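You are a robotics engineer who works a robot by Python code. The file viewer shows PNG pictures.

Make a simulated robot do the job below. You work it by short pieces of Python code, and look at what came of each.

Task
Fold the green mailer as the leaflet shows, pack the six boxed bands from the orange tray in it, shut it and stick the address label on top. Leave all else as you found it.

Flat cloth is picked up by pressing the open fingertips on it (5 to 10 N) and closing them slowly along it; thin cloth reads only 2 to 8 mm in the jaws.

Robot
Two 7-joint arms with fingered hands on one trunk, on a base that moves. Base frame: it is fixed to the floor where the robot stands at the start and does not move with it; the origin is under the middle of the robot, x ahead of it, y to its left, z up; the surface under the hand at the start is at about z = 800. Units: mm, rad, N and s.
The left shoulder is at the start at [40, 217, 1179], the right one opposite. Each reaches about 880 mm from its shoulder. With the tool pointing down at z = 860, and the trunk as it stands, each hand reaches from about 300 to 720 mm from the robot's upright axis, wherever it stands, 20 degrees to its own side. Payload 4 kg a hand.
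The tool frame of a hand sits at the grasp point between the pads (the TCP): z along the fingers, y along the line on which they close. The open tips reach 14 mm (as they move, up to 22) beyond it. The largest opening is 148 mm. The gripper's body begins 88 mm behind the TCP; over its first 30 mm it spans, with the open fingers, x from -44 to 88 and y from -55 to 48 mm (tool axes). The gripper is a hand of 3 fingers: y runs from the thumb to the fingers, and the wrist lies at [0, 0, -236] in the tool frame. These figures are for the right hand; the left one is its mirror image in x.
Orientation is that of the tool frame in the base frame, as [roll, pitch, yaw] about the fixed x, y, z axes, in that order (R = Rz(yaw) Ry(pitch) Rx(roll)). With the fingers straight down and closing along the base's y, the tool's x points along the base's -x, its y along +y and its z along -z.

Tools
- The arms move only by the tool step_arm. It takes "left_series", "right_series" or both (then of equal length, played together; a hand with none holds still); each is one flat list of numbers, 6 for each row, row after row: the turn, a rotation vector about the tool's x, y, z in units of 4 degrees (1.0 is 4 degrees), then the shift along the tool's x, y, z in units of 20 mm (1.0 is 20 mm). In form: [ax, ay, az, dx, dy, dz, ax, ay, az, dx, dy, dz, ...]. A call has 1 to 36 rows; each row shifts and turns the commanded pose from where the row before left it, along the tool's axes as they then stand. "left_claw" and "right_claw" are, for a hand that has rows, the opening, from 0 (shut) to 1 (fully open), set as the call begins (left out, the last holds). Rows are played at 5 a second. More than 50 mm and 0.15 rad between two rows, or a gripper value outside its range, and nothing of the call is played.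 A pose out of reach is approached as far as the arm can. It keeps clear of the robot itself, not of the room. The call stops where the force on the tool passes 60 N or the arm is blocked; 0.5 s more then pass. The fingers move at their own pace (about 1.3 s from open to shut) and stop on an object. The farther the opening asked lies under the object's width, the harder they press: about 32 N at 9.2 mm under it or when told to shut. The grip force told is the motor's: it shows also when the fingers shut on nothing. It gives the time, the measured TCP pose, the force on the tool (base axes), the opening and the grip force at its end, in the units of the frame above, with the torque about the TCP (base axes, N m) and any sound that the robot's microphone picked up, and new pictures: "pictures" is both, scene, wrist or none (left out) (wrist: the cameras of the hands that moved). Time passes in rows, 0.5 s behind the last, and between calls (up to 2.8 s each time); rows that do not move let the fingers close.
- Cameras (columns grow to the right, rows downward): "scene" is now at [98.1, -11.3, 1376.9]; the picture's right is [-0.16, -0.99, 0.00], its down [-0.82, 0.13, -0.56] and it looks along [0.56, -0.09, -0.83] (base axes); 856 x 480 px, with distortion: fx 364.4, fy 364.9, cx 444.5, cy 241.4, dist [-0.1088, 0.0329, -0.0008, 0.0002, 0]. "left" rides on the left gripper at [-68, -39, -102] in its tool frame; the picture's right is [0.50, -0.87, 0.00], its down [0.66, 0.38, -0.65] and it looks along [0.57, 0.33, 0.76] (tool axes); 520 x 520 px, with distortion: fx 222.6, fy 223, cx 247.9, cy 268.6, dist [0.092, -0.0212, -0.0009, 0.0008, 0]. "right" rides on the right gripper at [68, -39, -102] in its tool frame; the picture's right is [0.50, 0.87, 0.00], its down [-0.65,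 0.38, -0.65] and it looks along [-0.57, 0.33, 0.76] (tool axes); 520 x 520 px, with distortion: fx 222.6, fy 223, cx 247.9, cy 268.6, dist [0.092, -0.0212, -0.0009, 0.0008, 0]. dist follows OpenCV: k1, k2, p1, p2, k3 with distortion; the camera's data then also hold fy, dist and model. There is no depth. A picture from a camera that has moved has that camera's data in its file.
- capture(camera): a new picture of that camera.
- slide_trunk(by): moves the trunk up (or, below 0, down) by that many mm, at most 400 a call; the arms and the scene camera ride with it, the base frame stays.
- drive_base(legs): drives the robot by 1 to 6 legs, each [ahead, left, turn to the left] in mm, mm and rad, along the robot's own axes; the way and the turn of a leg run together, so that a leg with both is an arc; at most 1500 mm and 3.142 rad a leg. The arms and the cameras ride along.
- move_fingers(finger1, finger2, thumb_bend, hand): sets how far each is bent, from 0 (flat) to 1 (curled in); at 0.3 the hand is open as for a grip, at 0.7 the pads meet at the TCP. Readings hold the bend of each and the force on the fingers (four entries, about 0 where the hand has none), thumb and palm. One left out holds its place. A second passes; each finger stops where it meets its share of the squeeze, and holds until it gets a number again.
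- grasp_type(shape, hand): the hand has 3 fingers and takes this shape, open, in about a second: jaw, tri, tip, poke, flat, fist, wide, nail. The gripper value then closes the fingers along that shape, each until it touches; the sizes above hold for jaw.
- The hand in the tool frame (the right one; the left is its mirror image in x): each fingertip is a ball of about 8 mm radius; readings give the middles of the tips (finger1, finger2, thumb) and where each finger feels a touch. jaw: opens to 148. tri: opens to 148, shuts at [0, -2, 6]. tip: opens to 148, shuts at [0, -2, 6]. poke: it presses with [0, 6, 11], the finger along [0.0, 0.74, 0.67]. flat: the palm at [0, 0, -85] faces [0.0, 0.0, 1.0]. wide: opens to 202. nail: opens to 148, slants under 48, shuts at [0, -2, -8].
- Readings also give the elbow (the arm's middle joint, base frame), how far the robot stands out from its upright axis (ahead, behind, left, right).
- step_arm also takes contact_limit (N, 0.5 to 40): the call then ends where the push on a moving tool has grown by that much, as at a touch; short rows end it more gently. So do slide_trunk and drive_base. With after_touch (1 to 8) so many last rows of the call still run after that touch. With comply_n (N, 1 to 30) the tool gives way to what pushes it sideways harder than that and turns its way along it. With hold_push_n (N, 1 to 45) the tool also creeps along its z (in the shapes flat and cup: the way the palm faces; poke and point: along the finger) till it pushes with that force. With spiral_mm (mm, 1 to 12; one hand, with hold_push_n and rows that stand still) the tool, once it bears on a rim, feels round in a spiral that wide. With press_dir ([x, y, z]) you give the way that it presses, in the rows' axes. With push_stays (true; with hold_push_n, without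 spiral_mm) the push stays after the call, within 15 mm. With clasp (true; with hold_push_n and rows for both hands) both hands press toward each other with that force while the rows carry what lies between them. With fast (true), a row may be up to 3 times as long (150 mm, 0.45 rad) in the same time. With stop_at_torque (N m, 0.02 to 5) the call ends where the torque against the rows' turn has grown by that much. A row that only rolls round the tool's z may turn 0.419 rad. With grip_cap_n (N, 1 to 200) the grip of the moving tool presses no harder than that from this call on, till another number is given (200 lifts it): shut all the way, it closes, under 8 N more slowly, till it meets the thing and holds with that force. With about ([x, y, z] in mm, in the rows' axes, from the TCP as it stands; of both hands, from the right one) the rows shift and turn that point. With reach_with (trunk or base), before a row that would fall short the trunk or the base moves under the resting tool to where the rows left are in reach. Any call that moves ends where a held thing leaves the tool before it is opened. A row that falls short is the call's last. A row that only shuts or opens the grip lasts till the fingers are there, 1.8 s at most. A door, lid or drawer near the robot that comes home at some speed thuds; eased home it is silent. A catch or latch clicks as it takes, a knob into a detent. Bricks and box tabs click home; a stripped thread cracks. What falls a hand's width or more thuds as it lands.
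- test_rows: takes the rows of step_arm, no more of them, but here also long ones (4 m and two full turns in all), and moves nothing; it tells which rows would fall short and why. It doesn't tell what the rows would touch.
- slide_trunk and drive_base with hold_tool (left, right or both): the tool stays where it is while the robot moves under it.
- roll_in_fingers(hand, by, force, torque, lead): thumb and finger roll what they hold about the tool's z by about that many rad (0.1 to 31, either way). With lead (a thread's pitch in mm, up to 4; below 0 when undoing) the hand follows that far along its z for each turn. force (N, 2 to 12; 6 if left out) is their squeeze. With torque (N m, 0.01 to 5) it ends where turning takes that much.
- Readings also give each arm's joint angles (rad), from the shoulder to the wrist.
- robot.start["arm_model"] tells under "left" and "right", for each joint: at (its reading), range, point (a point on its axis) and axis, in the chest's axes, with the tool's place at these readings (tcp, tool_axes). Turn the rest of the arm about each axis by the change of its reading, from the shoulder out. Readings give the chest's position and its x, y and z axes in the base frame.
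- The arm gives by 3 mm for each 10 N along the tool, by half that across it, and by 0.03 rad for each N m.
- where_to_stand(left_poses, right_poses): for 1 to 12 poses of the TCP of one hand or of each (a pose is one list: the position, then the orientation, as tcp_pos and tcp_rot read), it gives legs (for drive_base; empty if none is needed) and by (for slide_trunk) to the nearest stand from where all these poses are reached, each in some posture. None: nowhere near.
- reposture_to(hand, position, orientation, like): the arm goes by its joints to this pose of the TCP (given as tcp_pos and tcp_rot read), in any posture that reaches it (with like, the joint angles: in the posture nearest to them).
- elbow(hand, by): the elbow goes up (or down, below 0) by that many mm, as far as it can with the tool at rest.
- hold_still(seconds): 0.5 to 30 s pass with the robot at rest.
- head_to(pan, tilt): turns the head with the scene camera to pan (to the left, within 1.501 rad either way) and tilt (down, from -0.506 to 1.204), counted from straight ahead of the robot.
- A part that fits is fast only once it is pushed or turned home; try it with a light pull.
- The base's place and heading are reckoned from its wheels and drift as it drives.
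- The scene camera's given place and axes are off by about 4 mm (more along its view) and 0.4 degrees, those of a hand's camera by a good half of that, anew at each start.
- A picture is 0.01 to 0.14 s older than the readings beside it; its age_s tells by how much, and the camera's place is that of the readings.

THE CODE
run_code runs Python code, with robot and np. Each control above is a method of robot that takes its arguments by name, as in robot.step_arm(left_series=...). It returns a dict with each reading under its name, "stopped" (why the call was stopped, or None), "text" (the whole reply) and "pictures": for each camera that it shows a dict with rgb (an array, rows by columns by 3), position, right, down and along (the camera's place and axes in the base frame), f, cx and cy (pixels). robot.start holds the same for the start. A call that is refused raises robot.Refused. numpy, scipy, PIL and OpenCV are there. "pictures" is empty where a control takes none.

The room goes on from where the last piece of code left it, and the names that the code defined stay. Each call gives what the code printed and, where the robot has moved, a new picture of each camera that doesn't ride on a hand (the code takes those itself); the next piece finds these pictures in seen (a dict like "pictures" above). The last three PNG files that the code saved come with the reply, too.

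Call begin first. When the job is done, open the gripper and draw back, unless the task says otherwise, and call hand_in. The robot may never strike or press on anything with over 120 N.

Request:
begin()

```text
The code runs in /workdir/runs/start0.
t: 0.0
left_tcp_pos: [546.6, 202.4, 1028.0]
left_tcp_rot: [3.141, -0.001, -3.141]
left_ft_force: [0.3, -0.5, 0.5]
left_wrist_torque: [0.01, 0.03, 0.01]
left_grip_width: 147.7
left_finger_force: 0.0
left_shape: jaw
left_bend: [0.3, 0.3, 0.3]
left_finger forces: [0.1, 0.0, 0.0, 0.0, 0.0, 0.0]
left_fingertips: [[-70.7, 41.5, 5.6], [70.8, 40.4, 6.5], [0.3, -82.2, 6.5]]
left_joint angles: [1.792, 0.614, -1.649, 1.532, -2.051, 1.99, -1.312]
left_elbow: [348.1, 402.9, 1246.6]
right_tcp_pos: [430.0, -145.2, 1081.0]
right_tcp_rot: [3.141, -0.002, 3.142]
right_ft_force: [-0.4, 0.3, -0.2]
right_wrist_torque: [-0.02, -0.01, 0.01]
right_grip_width: 148.0
right_finger_force: 0.1
right_shape: jaw
right_bend: [0.3, 0.3, 0.3]
right_finger forces: [0.1, 0.0, 0.0, 0.1, 0.0, 0.0]
right_fingertips: [[71.3, 40.6, 6.0], [-71.1, 41.3, 6.1], [-0.1, -82.3, 5.7]]
right_joint angles: [1.756, 0.614, -1.344, 1.963, -2.131, 2.286, 2.138]
right_elbow: [349.5, -401.9, 1245.0]
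trunk travel left (down, up): [-350.0, 156.0]
robot x, y, heading: [-3.9, 1.9, -0.003]
stands out: [641.0, 276.0, 473.0, 472.0]
chest position: [5.1, 0.1, 1177.6]
chest axes: [[1.0, 0.0, -0.0048], [0.0, 1.0, -0.0001], [0.0048, 0.0001, 1.0]]
head pan, tilt: [-0.159, 0.967]
at 0 s; pictures: scene
```

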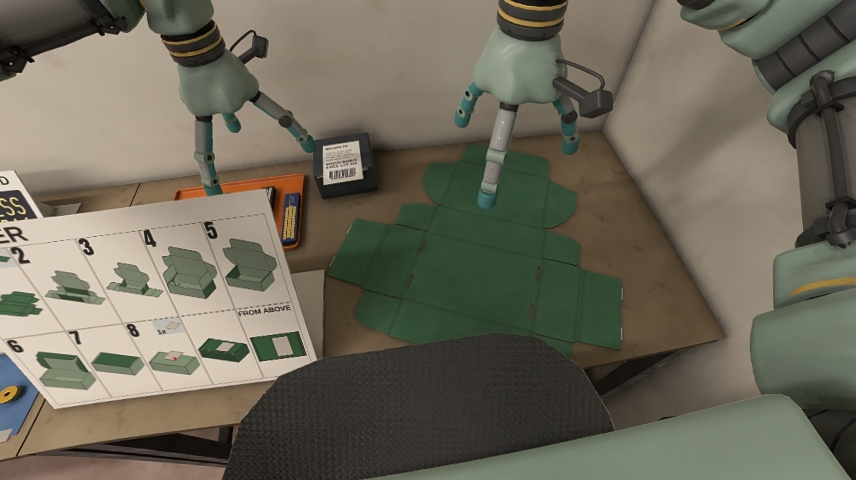

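```python
import numpy as np, cv2, json
from PIL import Image
print(robot.start.keys())
print(robot.start['arm_model'])
def save(p,name,scale=1):
    im=Image.fromarray(p['rgb'])
    if scale!=1: im=im.resize((int(im.width*scale),int(im.height*scale)),Image.LANCZOS)
    im.save(name)
r=robot.capture(camera='left'); print(r.keys()); pl=r['pictures']['left']; print({k:v for k,v in pl.items() if k!='rgb'})
save(pl,'l.png',2)
r=robot.capture(camera='right'); pr=r['pictures']['right']
save(pr,'r.png',2)
r=robot.capture(camera='scene'); ps=r['pictures']['scene']; print({k:v for k,v in ps.items() if k!='rgb'})
save(ps,'s.png',2)
```

```text
dict_keys(['stopped', 'text', 't', 'left_tcp_pos', 'left_tcp_rot', 'left_ft_force', 'left_wrist_torque', 'left_grip_width', 'left_finger_force', 'left_shape', 'left_bend', 'left_finger forces', 'left_fingertips', 'left_joint angles', 'left_elbow', 'right_tcp_pos', 'right_tcp_rot', 'right_ft_force', 'right_wrist_torque', 'right_grip_width', 'right_finger_force', 'right_shape', 'right_bend', 'right_finger forces', 'right_fingertips', 'right_joint angles', 'right_elbow', 'trunk travel left (down, up)', 'robot x, y, heading', 'stands out', 'chest position', 'chest axes', 'head pan, tilt', 'pictures', 'arm_model'])
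{'left': {'at': [1.79263, 0.61523, -1.64916, 1.53222, -2.05094, 1.9895, -1.31179], 'range': [[-1.15192, 2.96706], [-0.40143, 2.56563], [-2.56563, 2.56563], [0.03491, 2.51327], [-2.86234, 2.86234], [-2.86234, 2.86234], [-3.00197, 3.00197]], 'point': [[34.3, 146.3, 1.0], [34.3, 216.4, 1.0], [121.5, 279.7, 21.1], [342.3, 402.7, 69.6], [419.6, 350.7, 80.4], [534.6, 201.2, 91.7], [535.0, 201.2, 36.7]], 'axis': [[0.0, -1.0, -0.0001], [-0.2247, -0.0001, 0.9744], [-0.7958, -0.5771, -0.1835], [0.1799, 0.0641, -0.9816], [-0.6085, 0.7913, -0.0599], [0.2173, 0.8371, 0.502], [-0.0084, 0.0, 1.0]], 'slides': [False, False, False, False, False, False, False], 'tcp': [536.5, 201.2, -143.9], 'tool_axes': [[-1.0, -0.0003, -0.0084], [-0.0003, 1.0, 0.0], [0.0084, 0.0, -1.0]]}, 'right': {'at': [1.75528, 0.61488, -1.34373, 1.96402, -2.13157, 2.28568, 2.13873], 'range': [[-1.15192, 2.96706], [-0.40143, 2.56563], [-2.56563, 2.56563], [0.03491, 2.51327], [-2.86234, 2.86234], [-2.86234, 2.86234], [-3.00197, 3.00197]], 'point': [[34.3, -146.5, 1.0], [34.3, -216.7, 1.0], [122.2, -279.9, 17.8], [342.6, -403.4, 66.9], [385.3, -325.3, 96.6], [416.1, -144.7, 142.5], [416.6, -144.7, 87.5]], 'axis': [[0.0, -1.0, -0.0001], [0.1883, 0.0001, -0.9821], [0.8023, -0.5768, 0.1537], [-0.311, -0.184, 0.9324], [0.1632, 0.9562, 0.2431], [-0.4617, 0.73, -0.5039], [0.0086, 0.0004, -1.0]], 'slides': [False, False, False, False, False, False, False], 'tcp': [418.1, -144.6, -93.2], 'tool_axes': [[-1.0, -0.0002, -0.0086], [-0.0002, 1.0, 0.0004], [0.0086, 0.0004, -1.0]]}}
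dict_keys(['stopped', 'text', 'taken', 'pictures'])
{'position': array([ 613.7,  160.7, 1131. ]), 'right': array([-0.5011, -0.8654,  0.0009]), 'down': array([-0.6538,  0.3793,  0.6547]), 'along': array([-0.5669,  0.3274, -0.7559]), 'f': 222.6, 'cx': 247.9, 'cy': 268.6, 'fy': 223.0, 'dist': array([ 0.092 , -0.0212, -0.0009,  0.0008,  0.    ]), 'model': 'radial', 'age_s': 0.028}
{'position': array([  98.1,  -11.3, 1376.9]), 'right': array([-1.581e-01, -9.874e-01,  9.000e-04]), 'down': array([-0.8153,  0.1301, -0.5642]), 'along': array([ 0.557 , -0.0899, -0.8256]), 'f': 364.4, 'cx': 444.5, 'cy': 241.4, 'fy': 364.9, 'dist': array([-0.1088,  0.0329, -0.0008,  0.0002,  0.    ]), 'model': 'radial', 'age_s': 0.042}
at 0 s; pictures: l.png, r.png, s.png
```

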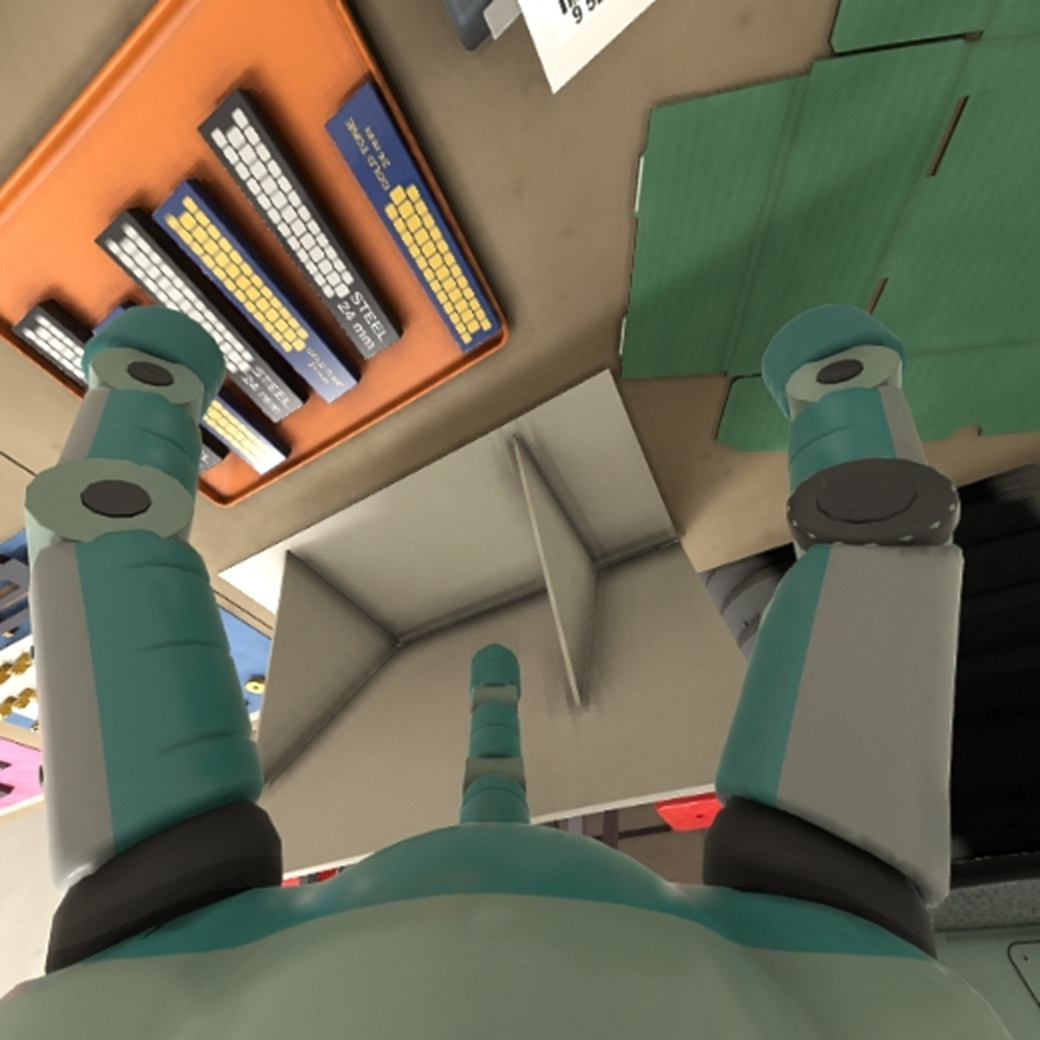

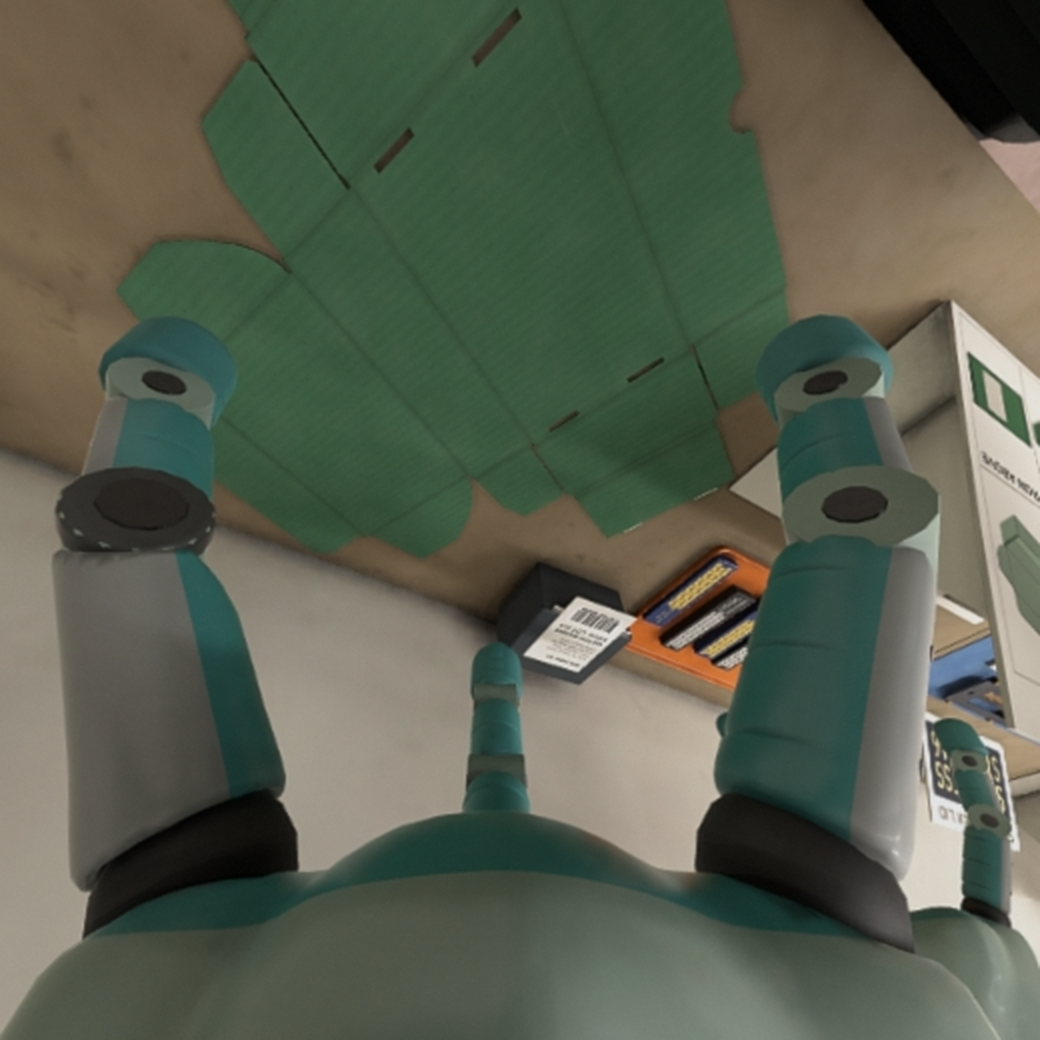

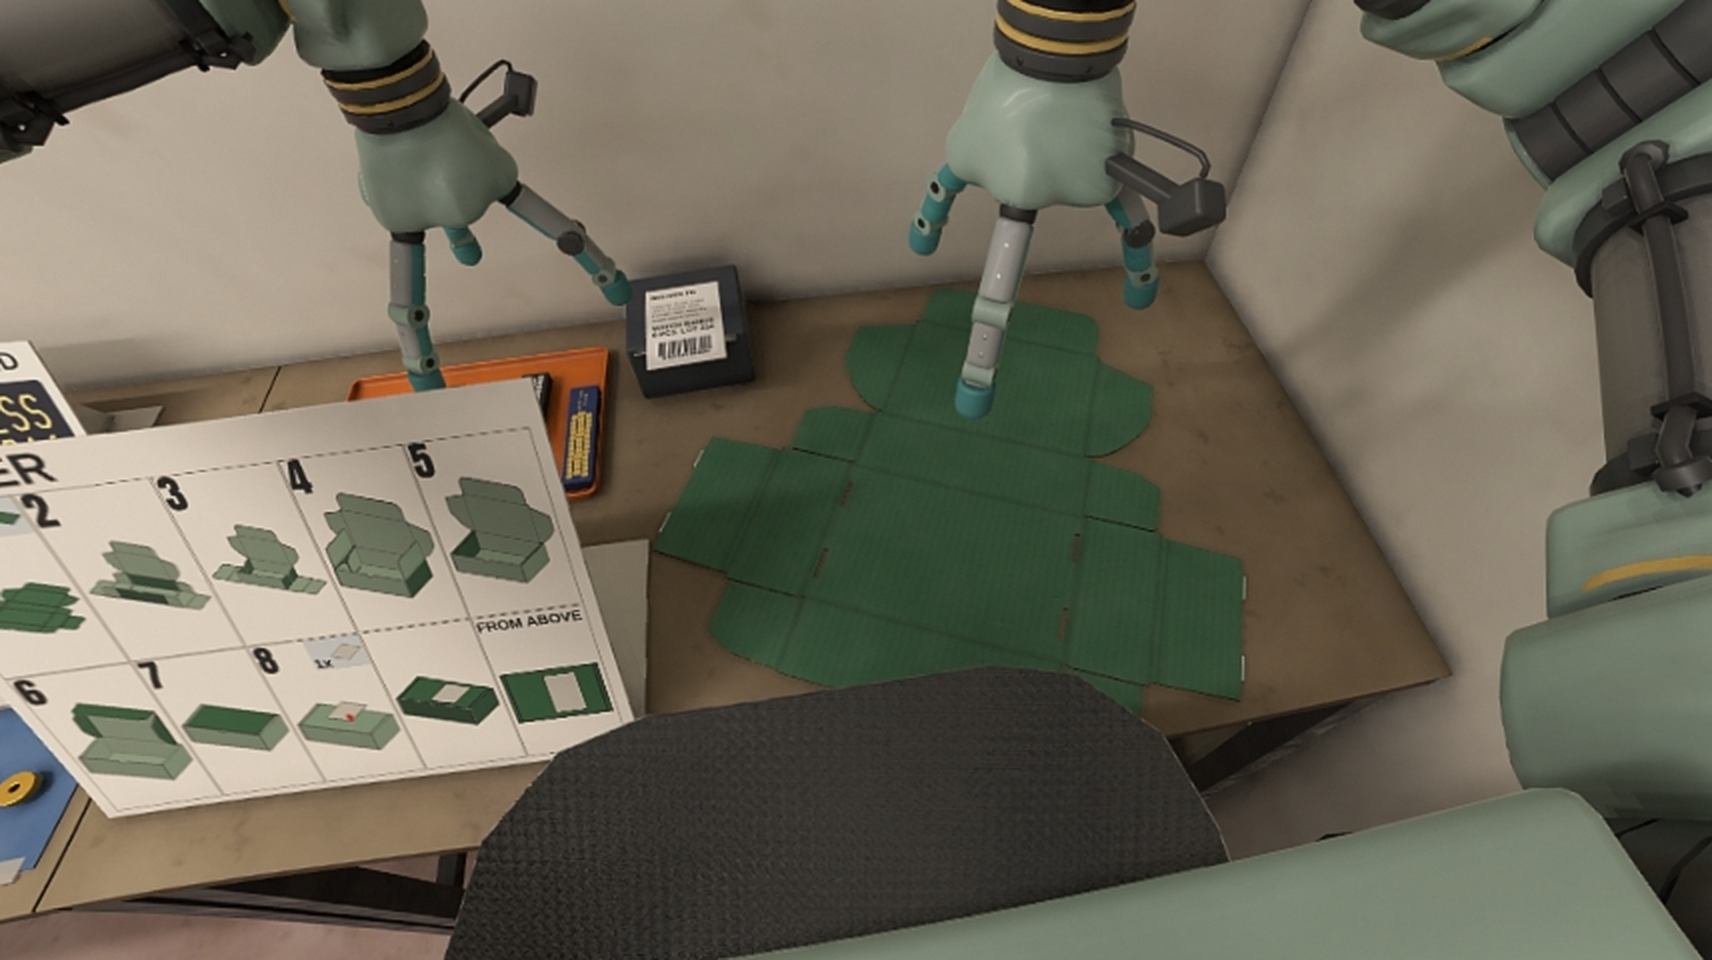

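```python
r=robot.head_to(pan=0.75,tilt=0.9); p1=r['pictures']['scene']; save(p1,'s1.png',2)
r=robot.head_to(pan=1.2,tilt=0.6); p2=r['pictures']['scene']; save(p2,'s2.png',2)
r=robot.head_to(pan=-1.0,tilt=0.7); p3=r['pictures']['scene']; save(p3,'s3.png',2)
print(r['text'])
```

```text
t: 5.4
left_tcp_pos: [546.4, 202.5, 1028.2]
left_tcp_rot: [3.141, -0.001, -3.141]
left_ft_force: [-0.5, -0.6, 0.5]
left_wrist_torque: [0.0, 0.02, 0.04]
left_grip_width: 147.7
left_finger_force: 0.1
left_shape: jaw
left_bend: [0.3, 0.3, 0.3]
left_finger forces: [0.1, 0.0, 0.1, 0.0, 0.0, 0.0]
left_fingertips: [[-70.7, 41.5, 5.6], [70.8, 40.4, 6.5], [0.3, -82.2, 6.5]]
left_joint angles: [1.792, 0.616, -1.649, 1.532, -2.051, 1.991, -1.312]
left_elbow: [346.7, 402.4, 1247.7]
right_tcp_pos: [430.4, -145.0, 1080.7]
right_tcp_rot: [3.141, -0.002, 3.142]
right_ft_force: [-0.6, 0.2, 0.3]
right_wrist_torque: [0.02, 0.02, 0.0]
right_grip_width: 148.0
right_finger_force: 0.1
right_shape: jaw
right_bend: [0.3, 0.3, 0.3]
right_finger forces: [0.0, 0.0, 0.0, 0.1, 0.0, 0.0]
right_fingertips: [[71.3, 40.6, 6.0], [-71.1, 41.3, 6.1], [-0.1, -82.3, 5.7]]
right_joint angles: [1.756, 0.614, -1.344, 1.962, -2.131, 2.286, 2.138]
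right_elbow: [349.5, -401.9, 1245.0]
trunk travel left (down, up): [-350.0, 156.0]
robot x, y, heading: [-3.9, 1.9, -0.003]
stands out: [641.0, 276.0, 473.0, 471.0]
chest position: [5.1, 0.1, 1177.6]
chest axes: [[1.0, 0.0, -0.0048], [0.0, 1.0, -0.0001], [0.0048, 0.0001, 1.0]]
head pan, tilt: [-0.998, 0.7]
at 5 s; pictures: scene, s1.png, s2.png, s3.png
```

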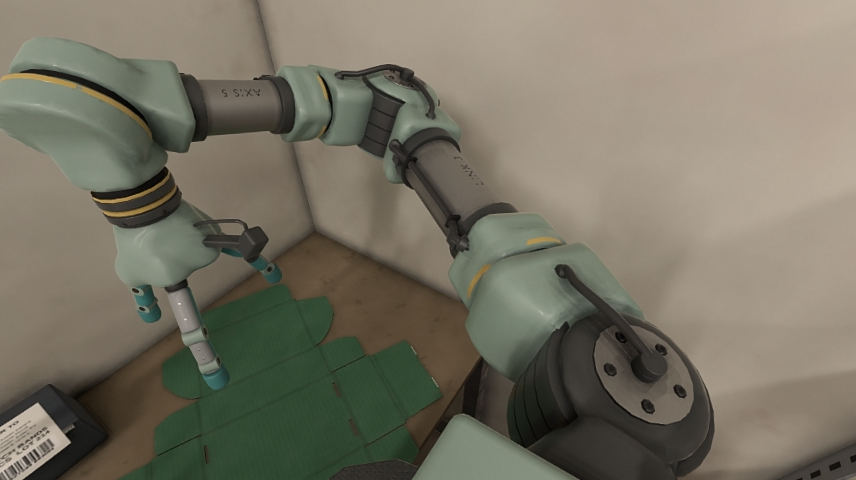

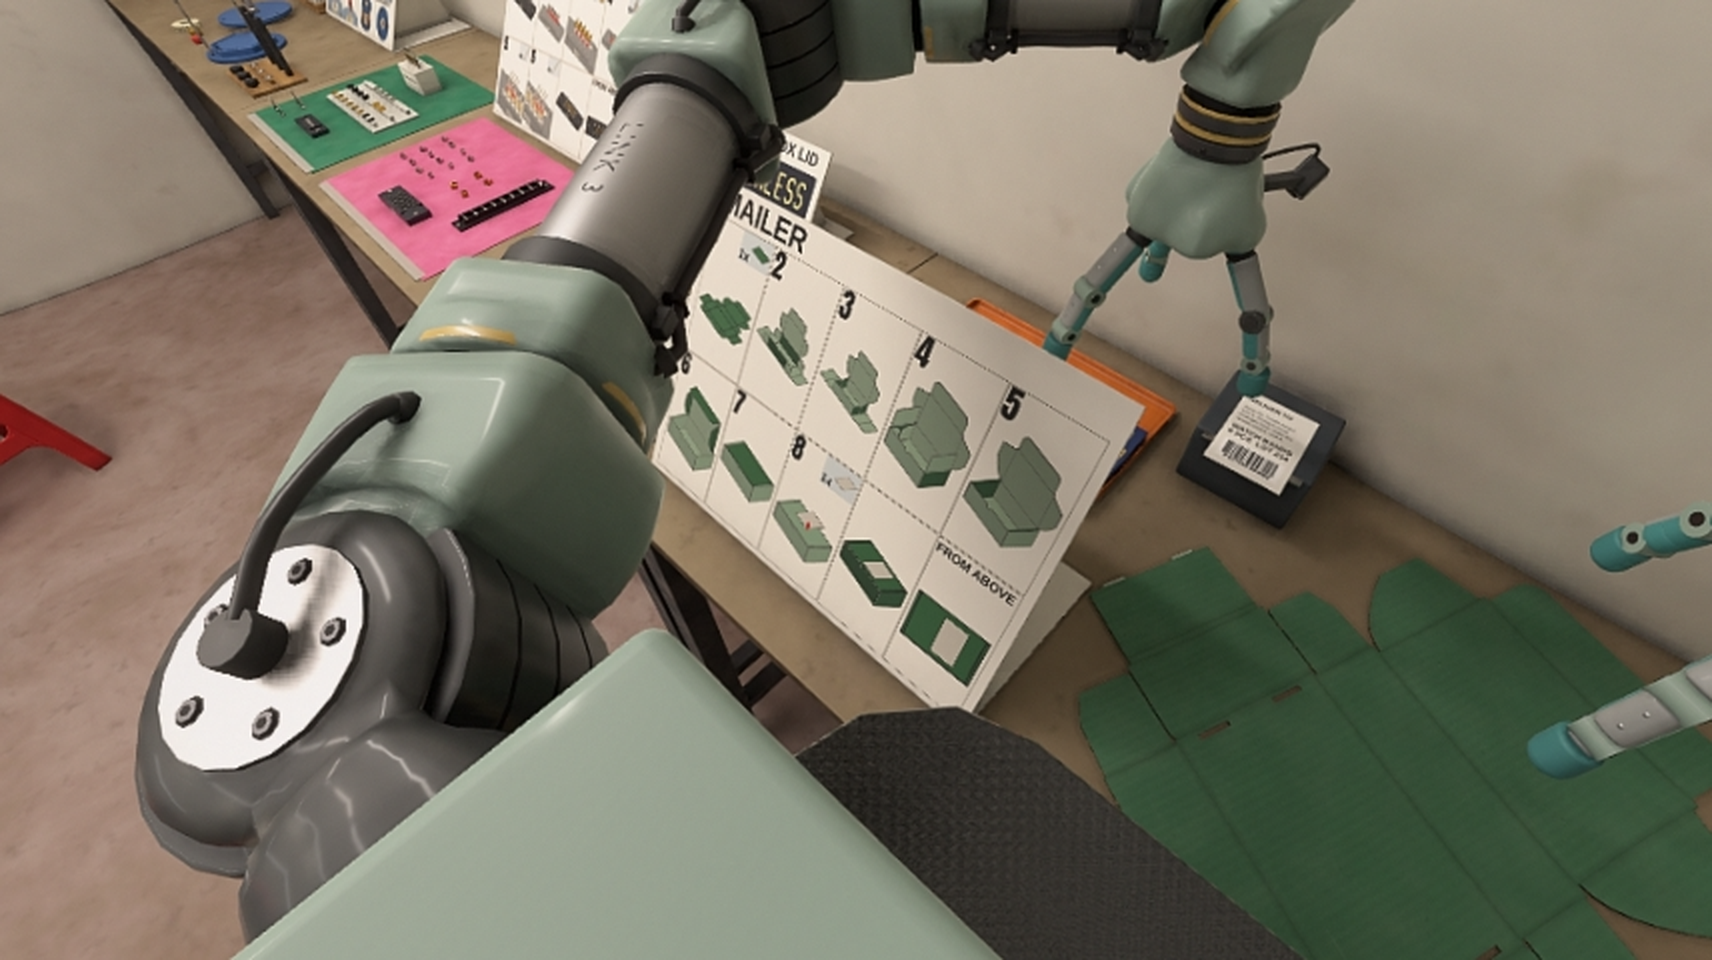

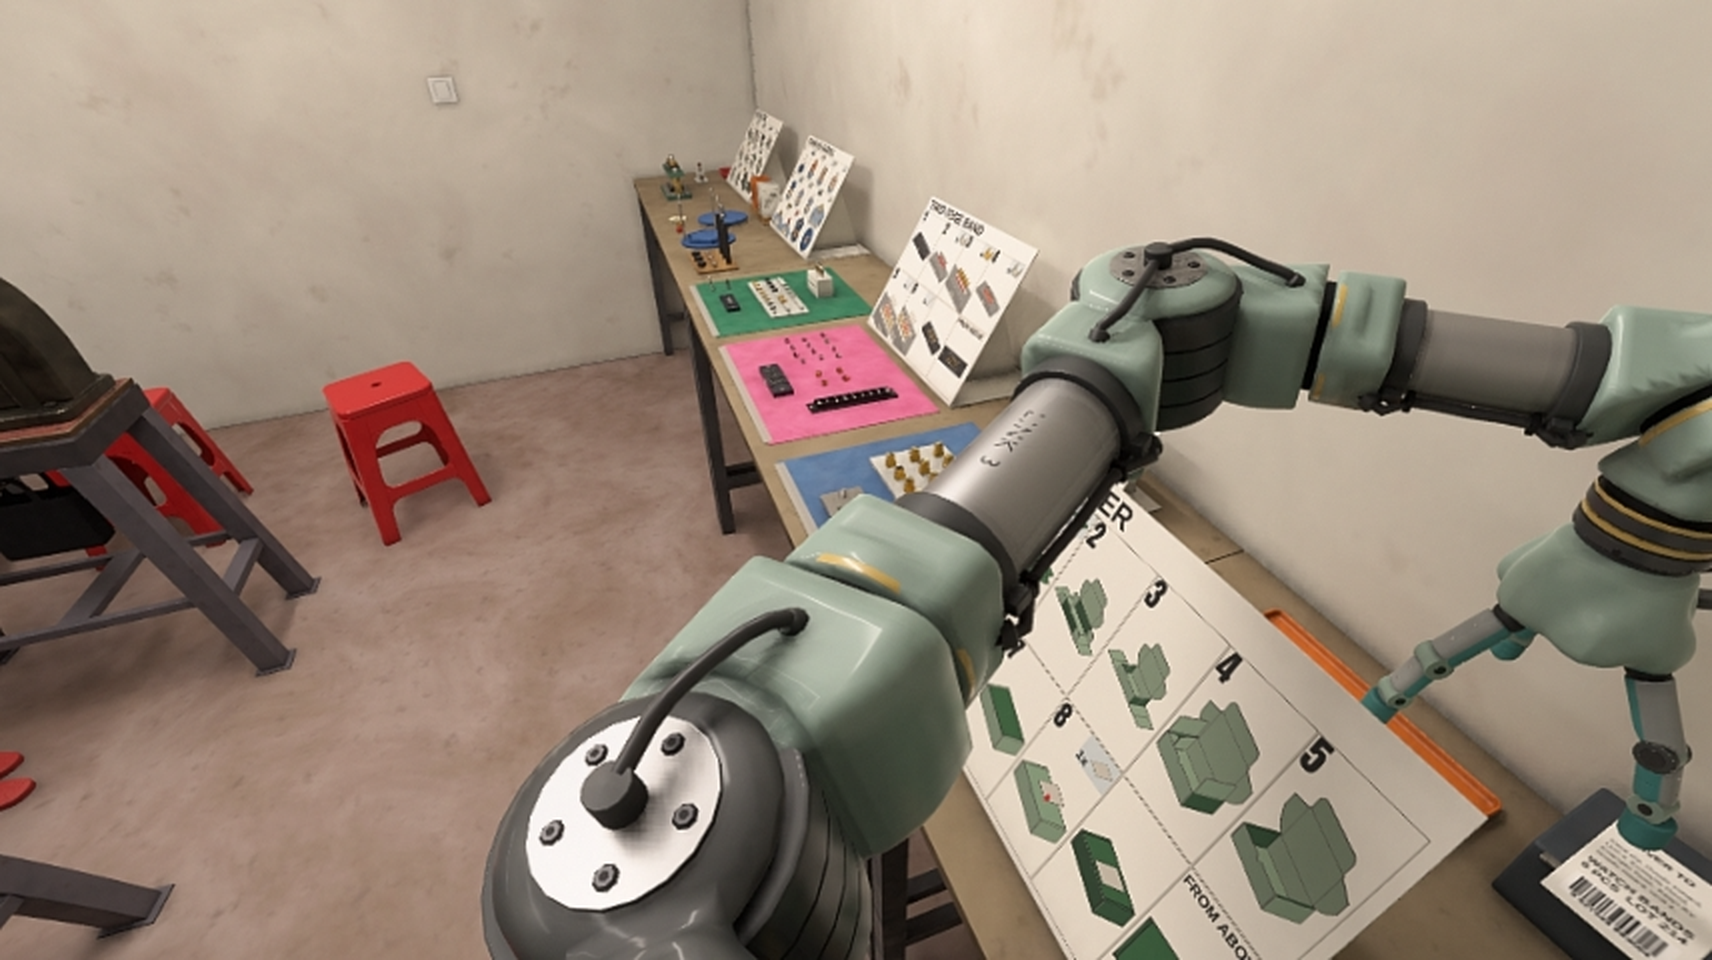

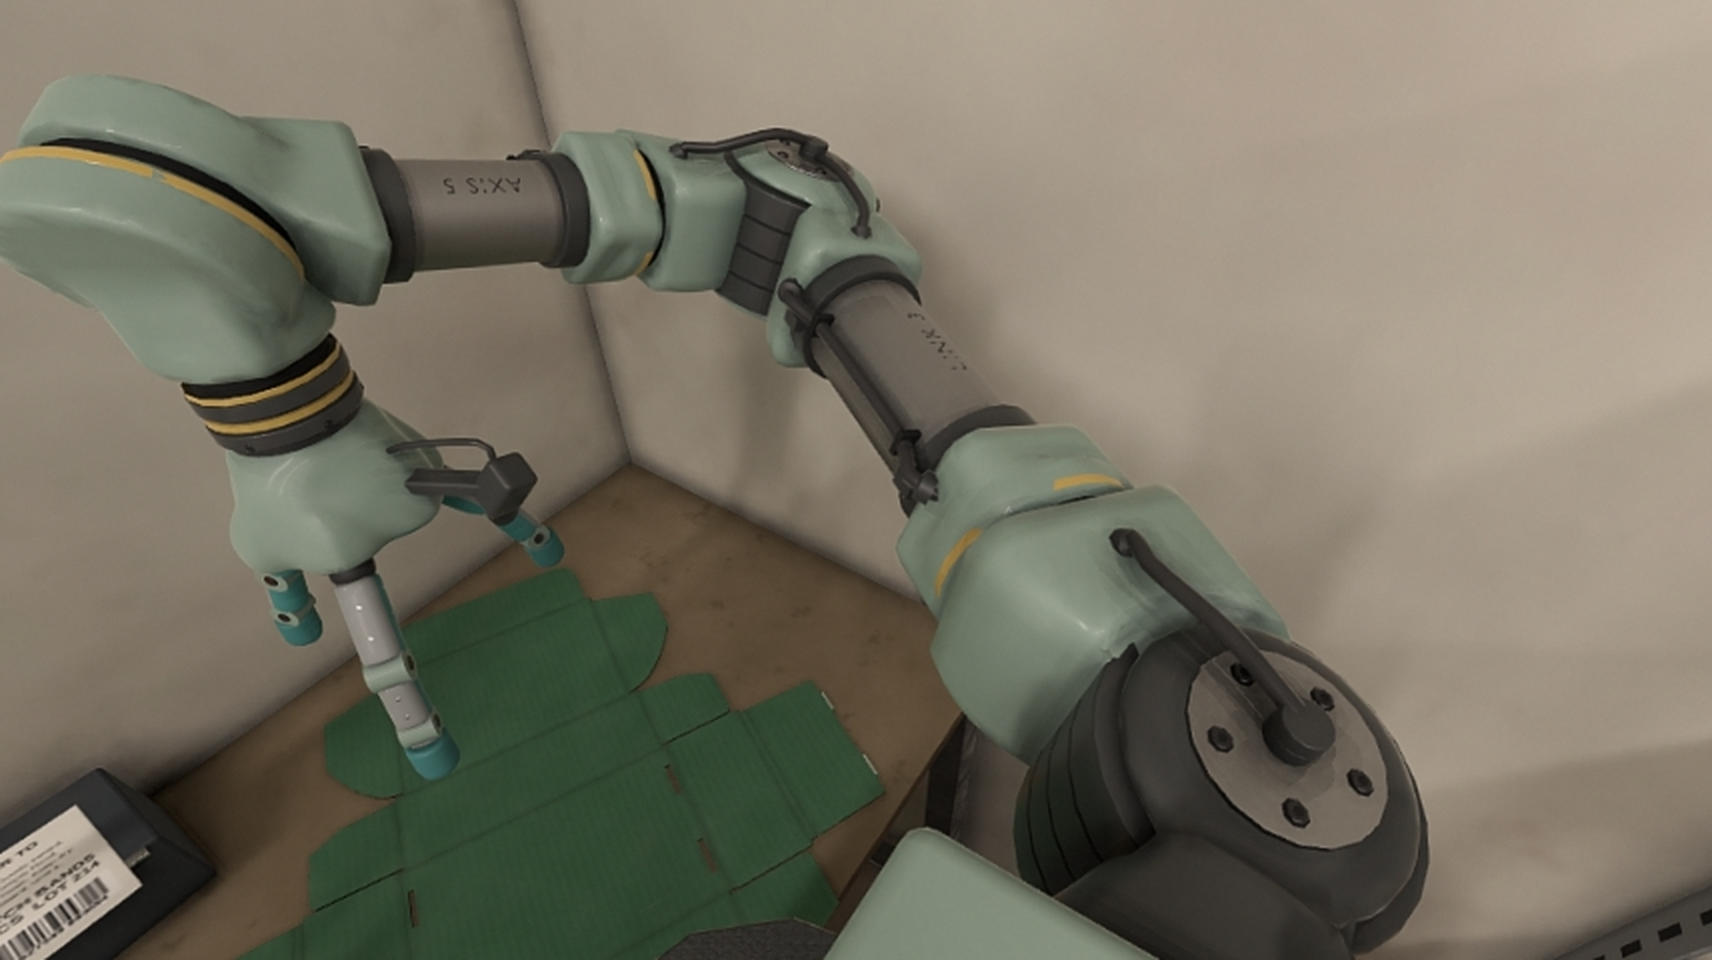

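```python
from scipy.spatial.transform import Rotation as Rot
def Kd(p): return np.array([[p['f'],0,p['cx']],[0,p['fy'],p['cy']],[0,0,1.]]), np.array(p['dist'],float)
def camR(p):
    R=np.array([p['right'],p['down'],p['along']],float); u,s,vt=np.linalg.svd(R); return u@vt
def proj(p,P):
    P=np.atleast_2d(np.array(P,float)); Q=(P-p['position'])@camR(p).T
    K,d=Kd(p); x=Q[:,0]/Q[:,2]; y=Q[:,1]/Q[:,2]; r2=x*x+y*y
    k=1+d[0]*r2+d[1]*r2*r2
    xd=x*k+2*d[2]*x*y+d[3]*(r2+2*x*x); yd=y*k+d[2]*(r2+2*y*y)+2*d[3]*x*y
    o=np.stack([K[0,0]*xd+K[0,2],K[1,1]*yd+K[1,2]],1); o[(Q[:,2]<=0)|(r2>3.2)]=-1000
    return o
def ray(p,uv):
    K,d=Kd(p); n=cv2.undistortPointsIter(np.array(uv,float).reshape(-1,1,2),K,d,None,None,(3,100,1e-9)).reshape(-1,2)
    v=np.c_[n,np.ones(len(n))]@camR(p); return v/np.linalg.norm(v,axis=1)[:,None]
def onz(p,uv,z=800):
    v=ray(p,uv); t=(z-p['position'][2])/v[:,2]; return p['position']+v*t[:,None]
def tri(obs):
    A=np.zeros((3,3));b=np.zeros(3)
    for p,uv in obs:
        v=ray(p,uv)[0];M=np.eye(3)-np.outer(v,v);A+=M;b+=M@p['position']
    X=np.linalg.solve(A,b); return X,[np.round(proj(p,X)[0]-uv,1) for p,uv in obs]
def stack(cam,n=5):
    ps=[robot.capture(camera=cam)['pictures'][cam] for i in range(n)]
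    p=dict(ps[-1]); p['rgb']=np.mean([q['rgb'] for q in ps],0).round().astype(np.uint8); return p
def top(p,z=800,xr=(200,760),yr=(-520,300),s=2,grid=50,name=None):
    xs=np.arange(xr[1],xr[0],-1/s); ys=np.arange(yr[1],yr[0],-1/s)
    Y,X=np.meshgrid(ys,xs); uv=proj(p,np.c_[X.ravel(),Y.ravel(),np.full(X.size,z)]).astype(np.float32)
    im=cv2.remap(p['rgb'],uv[:,0].reshape(X.shape),uv[:,1].reshape(X.shape),cv2.INTER_CUBIC)
    if grid:
        for x in range(int(np.ceil(xr[0]/grid))*grid,xr[1],grid):
            for y in range(int(np.ceil(yr[0]/grid))*grid,yr[1],grid):
                cv2.drawMarker(im,(int((yr[1]-y)*s),int((xr[1]-x)*s)),(255,255,0),cv2.MARKER_CROSS,7,1)
            cv2.putText(im,str(x),(0,int((xr[1]-x)*s)),0,.45,(255,255,0),1)
        for y in range(int(np.ceil(yr[0]/grid))*grid,yr[1],grid): cv2.putText(im,str(y),(int((yr[1]-y)*s)-12,12),0,.45,(255,255,0),1)
    if name: Image.fromarray(im).save(name)
    return im
def crop(p,box,sc,name,gain=1):
    a=np.clip(p['rgb'].astype(float)*gain,0,255).astype(np.uint8)
    im=Image.fromarray(a).crop(box); im.resize((int(im.width*sc),int(im.height*sc)),Image.LANCZOS).save(name)
r=robot.head_to(pan=0.3,tilt=0.95); pL=stack('scene',4)
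save(pL,'a.png',1)
crop(pL,(100,130,480,410),4.5,'b.png')
top(ps,name='t.png')
```

```text
at 7 s; pictures: scene, a.png, b.png, t.png
```

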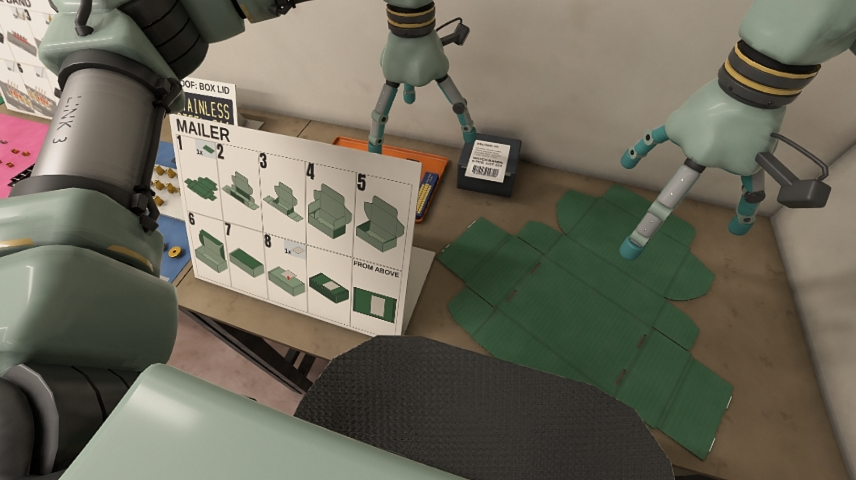

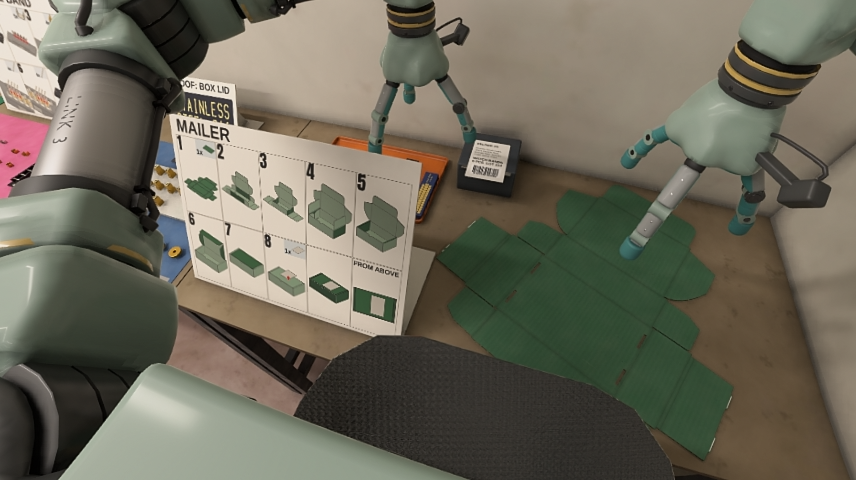

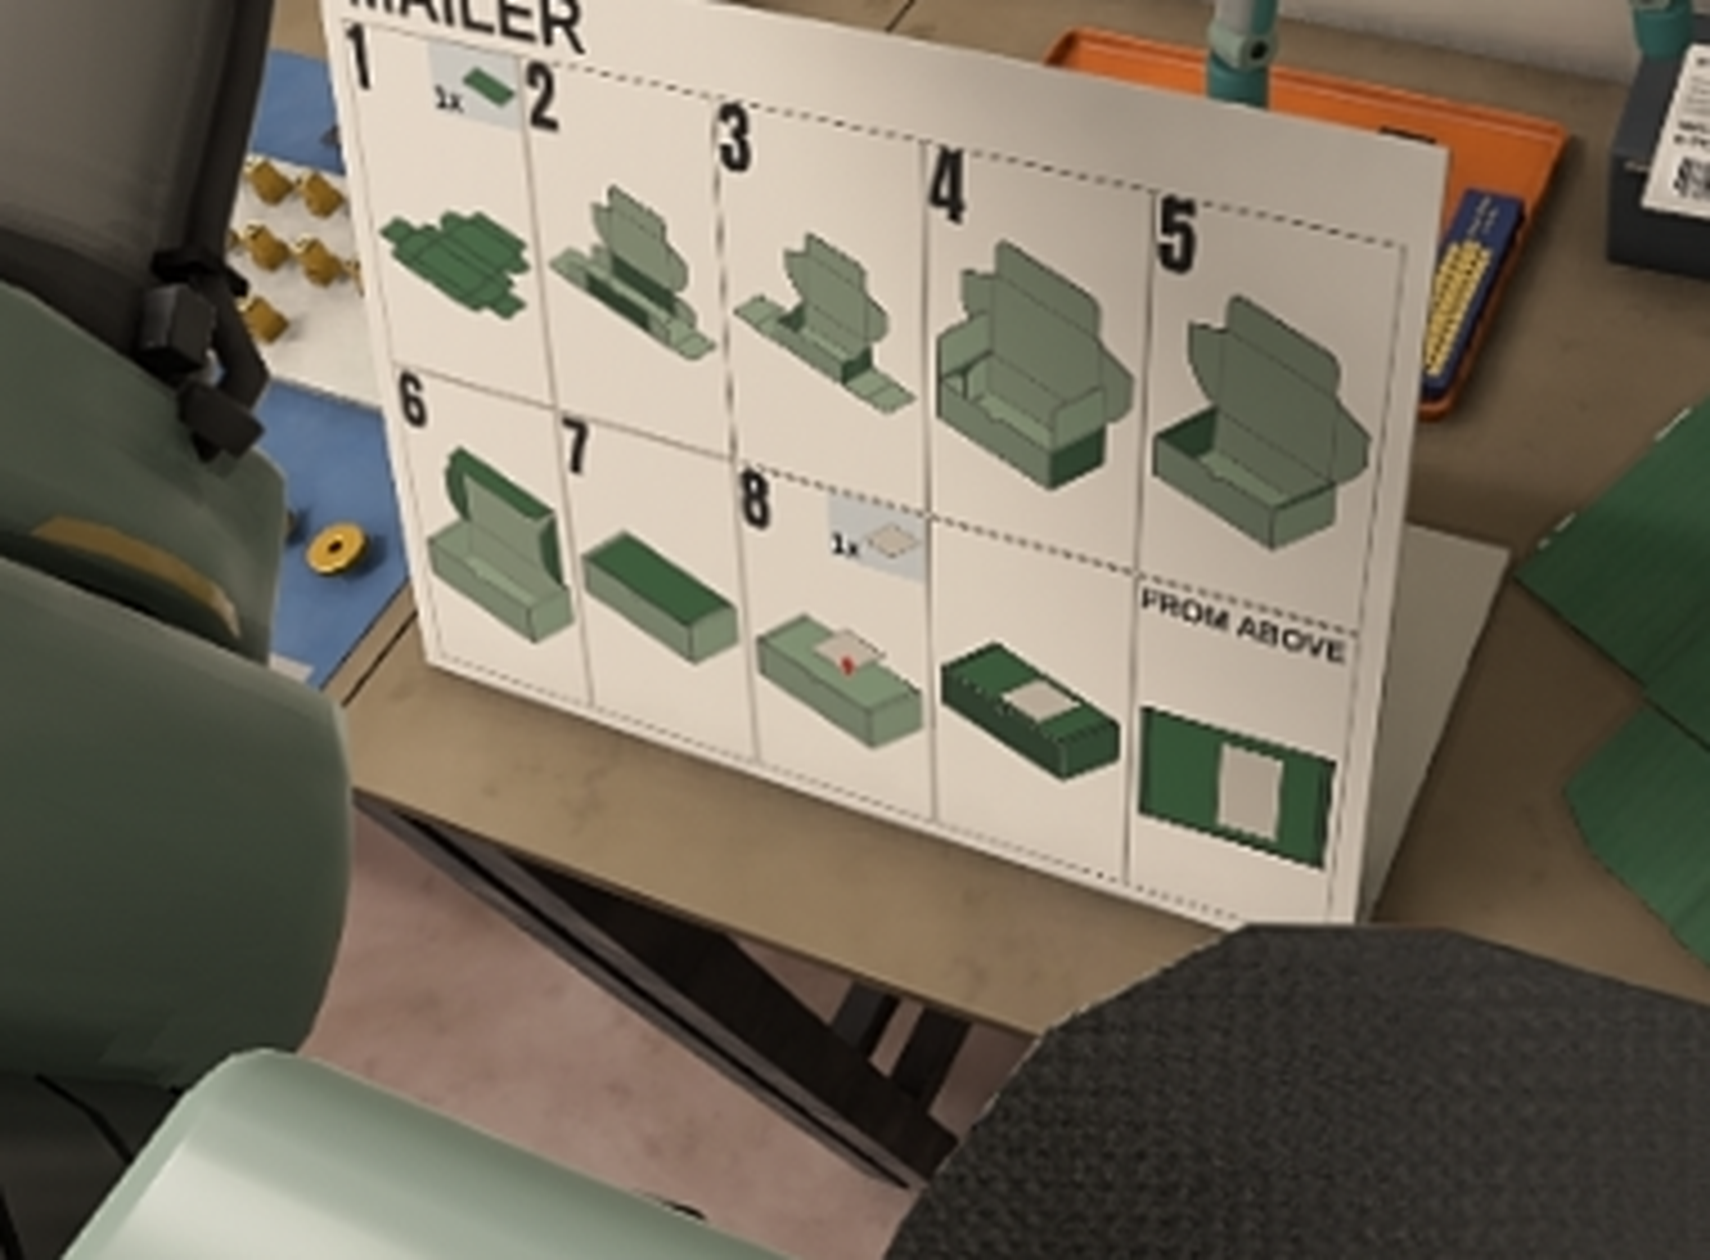

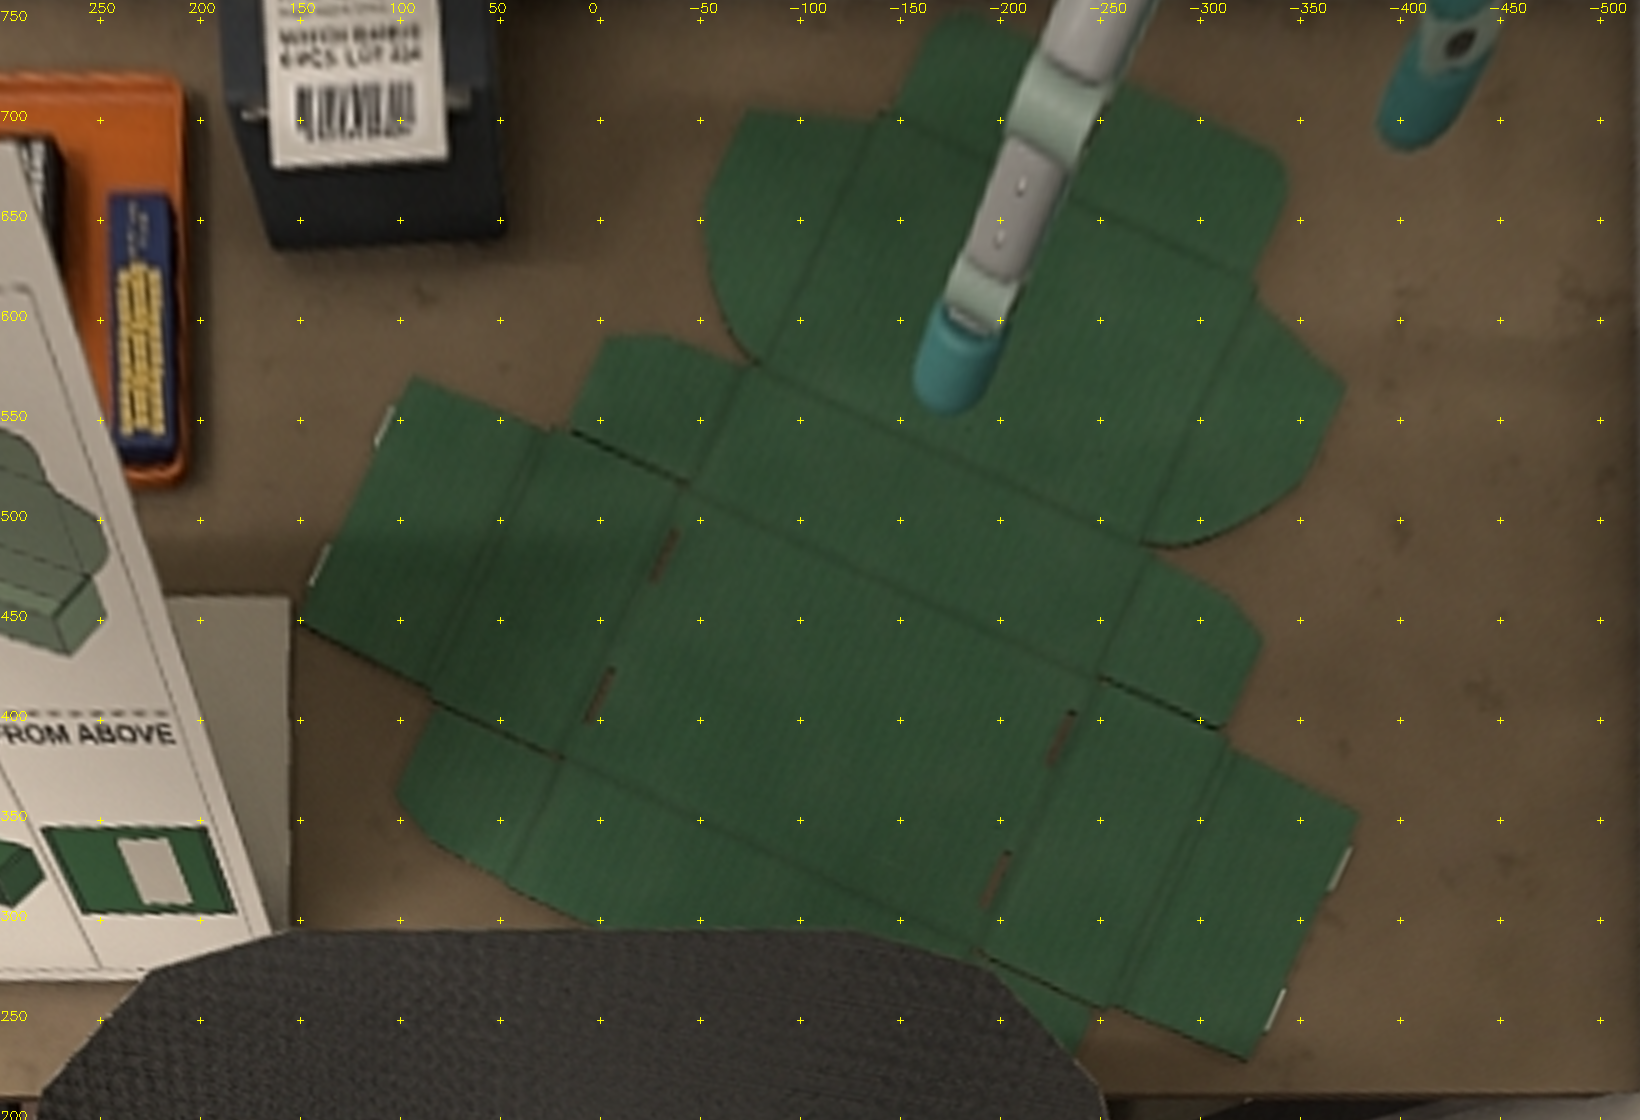

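```python
import time
S=dict(robot.start)
def upd(r):
    for k,v in r.items():
        if k not in('pictures',): S[k]=v
    return r
def pose(h): return np.array(S[h+'_tcp_pos'],float), Rot.from_euler('xyz',S[h+'_tcp_rot']).as_matrix()
def tips(h):
    p,R=pose(h); return p+np.array(S[h+'_fingertips'])@R.T
r=upd(robot.head_to(pan=-0.3,tilt=0.7))
ims=[]
for sh,cl in [('flat',None),('poke',None),('fist',None),('nail',0.3),('nail',0.0),('jaw',0.0)]:
    r=upd(robot.grasp_type(shape=sh,hand='right'))
    if cl is not None: r=upd(robot.step_arm(right_series=[0]*6*8,right_claw=cl))
    print(sh,cl,S['right_fingertips'],S['right_bend'],S['right_grip_width'])
    p=robot.capture(camera='scene')['pictures']['scene']; q=robot.capture(camera='right')['pictures']['right']
    a=cv2.resize(p['rgb'][130:330,380:580],(520,520),interpolation=cv2.INTER_CUBIC)
    ims.append(np.vstack([a,q['rgb']]))
Image.fromarray(np.hstack(ims[:3])).save('a.png');Image.fromarray(np.hstack(ims[3:])).save('b.png')
```

```text
flat None [[18.3, 14.3, 16.2], [-20.4, 10.7, 16.2], [-0.4, 31.9, -9.0]] [0.57, 0.58, 0.78] 0.0
poke None [[14.6, 7.6, -28.9], [-14.3, 8.1, -30.0], [-0.7, 3.2, 4.8]] [0.78, 0.78, 0.93] 0.0
fist None [[-14.4, -9.9, -16.5], [13.8, -22.1, -37.1], [0.4, 32.7, -35.8]] [0.86, 0.96, 1.0] 0.0
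nail 0.3 [[27.1, 14.8, -7.6], [-26.0, 15.0, -7.9], [-0.1, -30.6, -7.6]] [0.62, 0.62, 0.51] 47.2
nail 0.0 [[4.8, 1.8, -7.9], [-4.8, 1.7, -8.3], [-0.8, -7.2, -8.9]] [0.75, 0.75, 0.64] 0.0
jaw 0.0 [[5.3, 3.4, 6.2], [-4.9, 2.6, 5.6], [0.3, -4.3, 4.8]] [0.71, 0.71, 0.71] 0.1
at 32 s; pictures: scene, a.png, b.png
```

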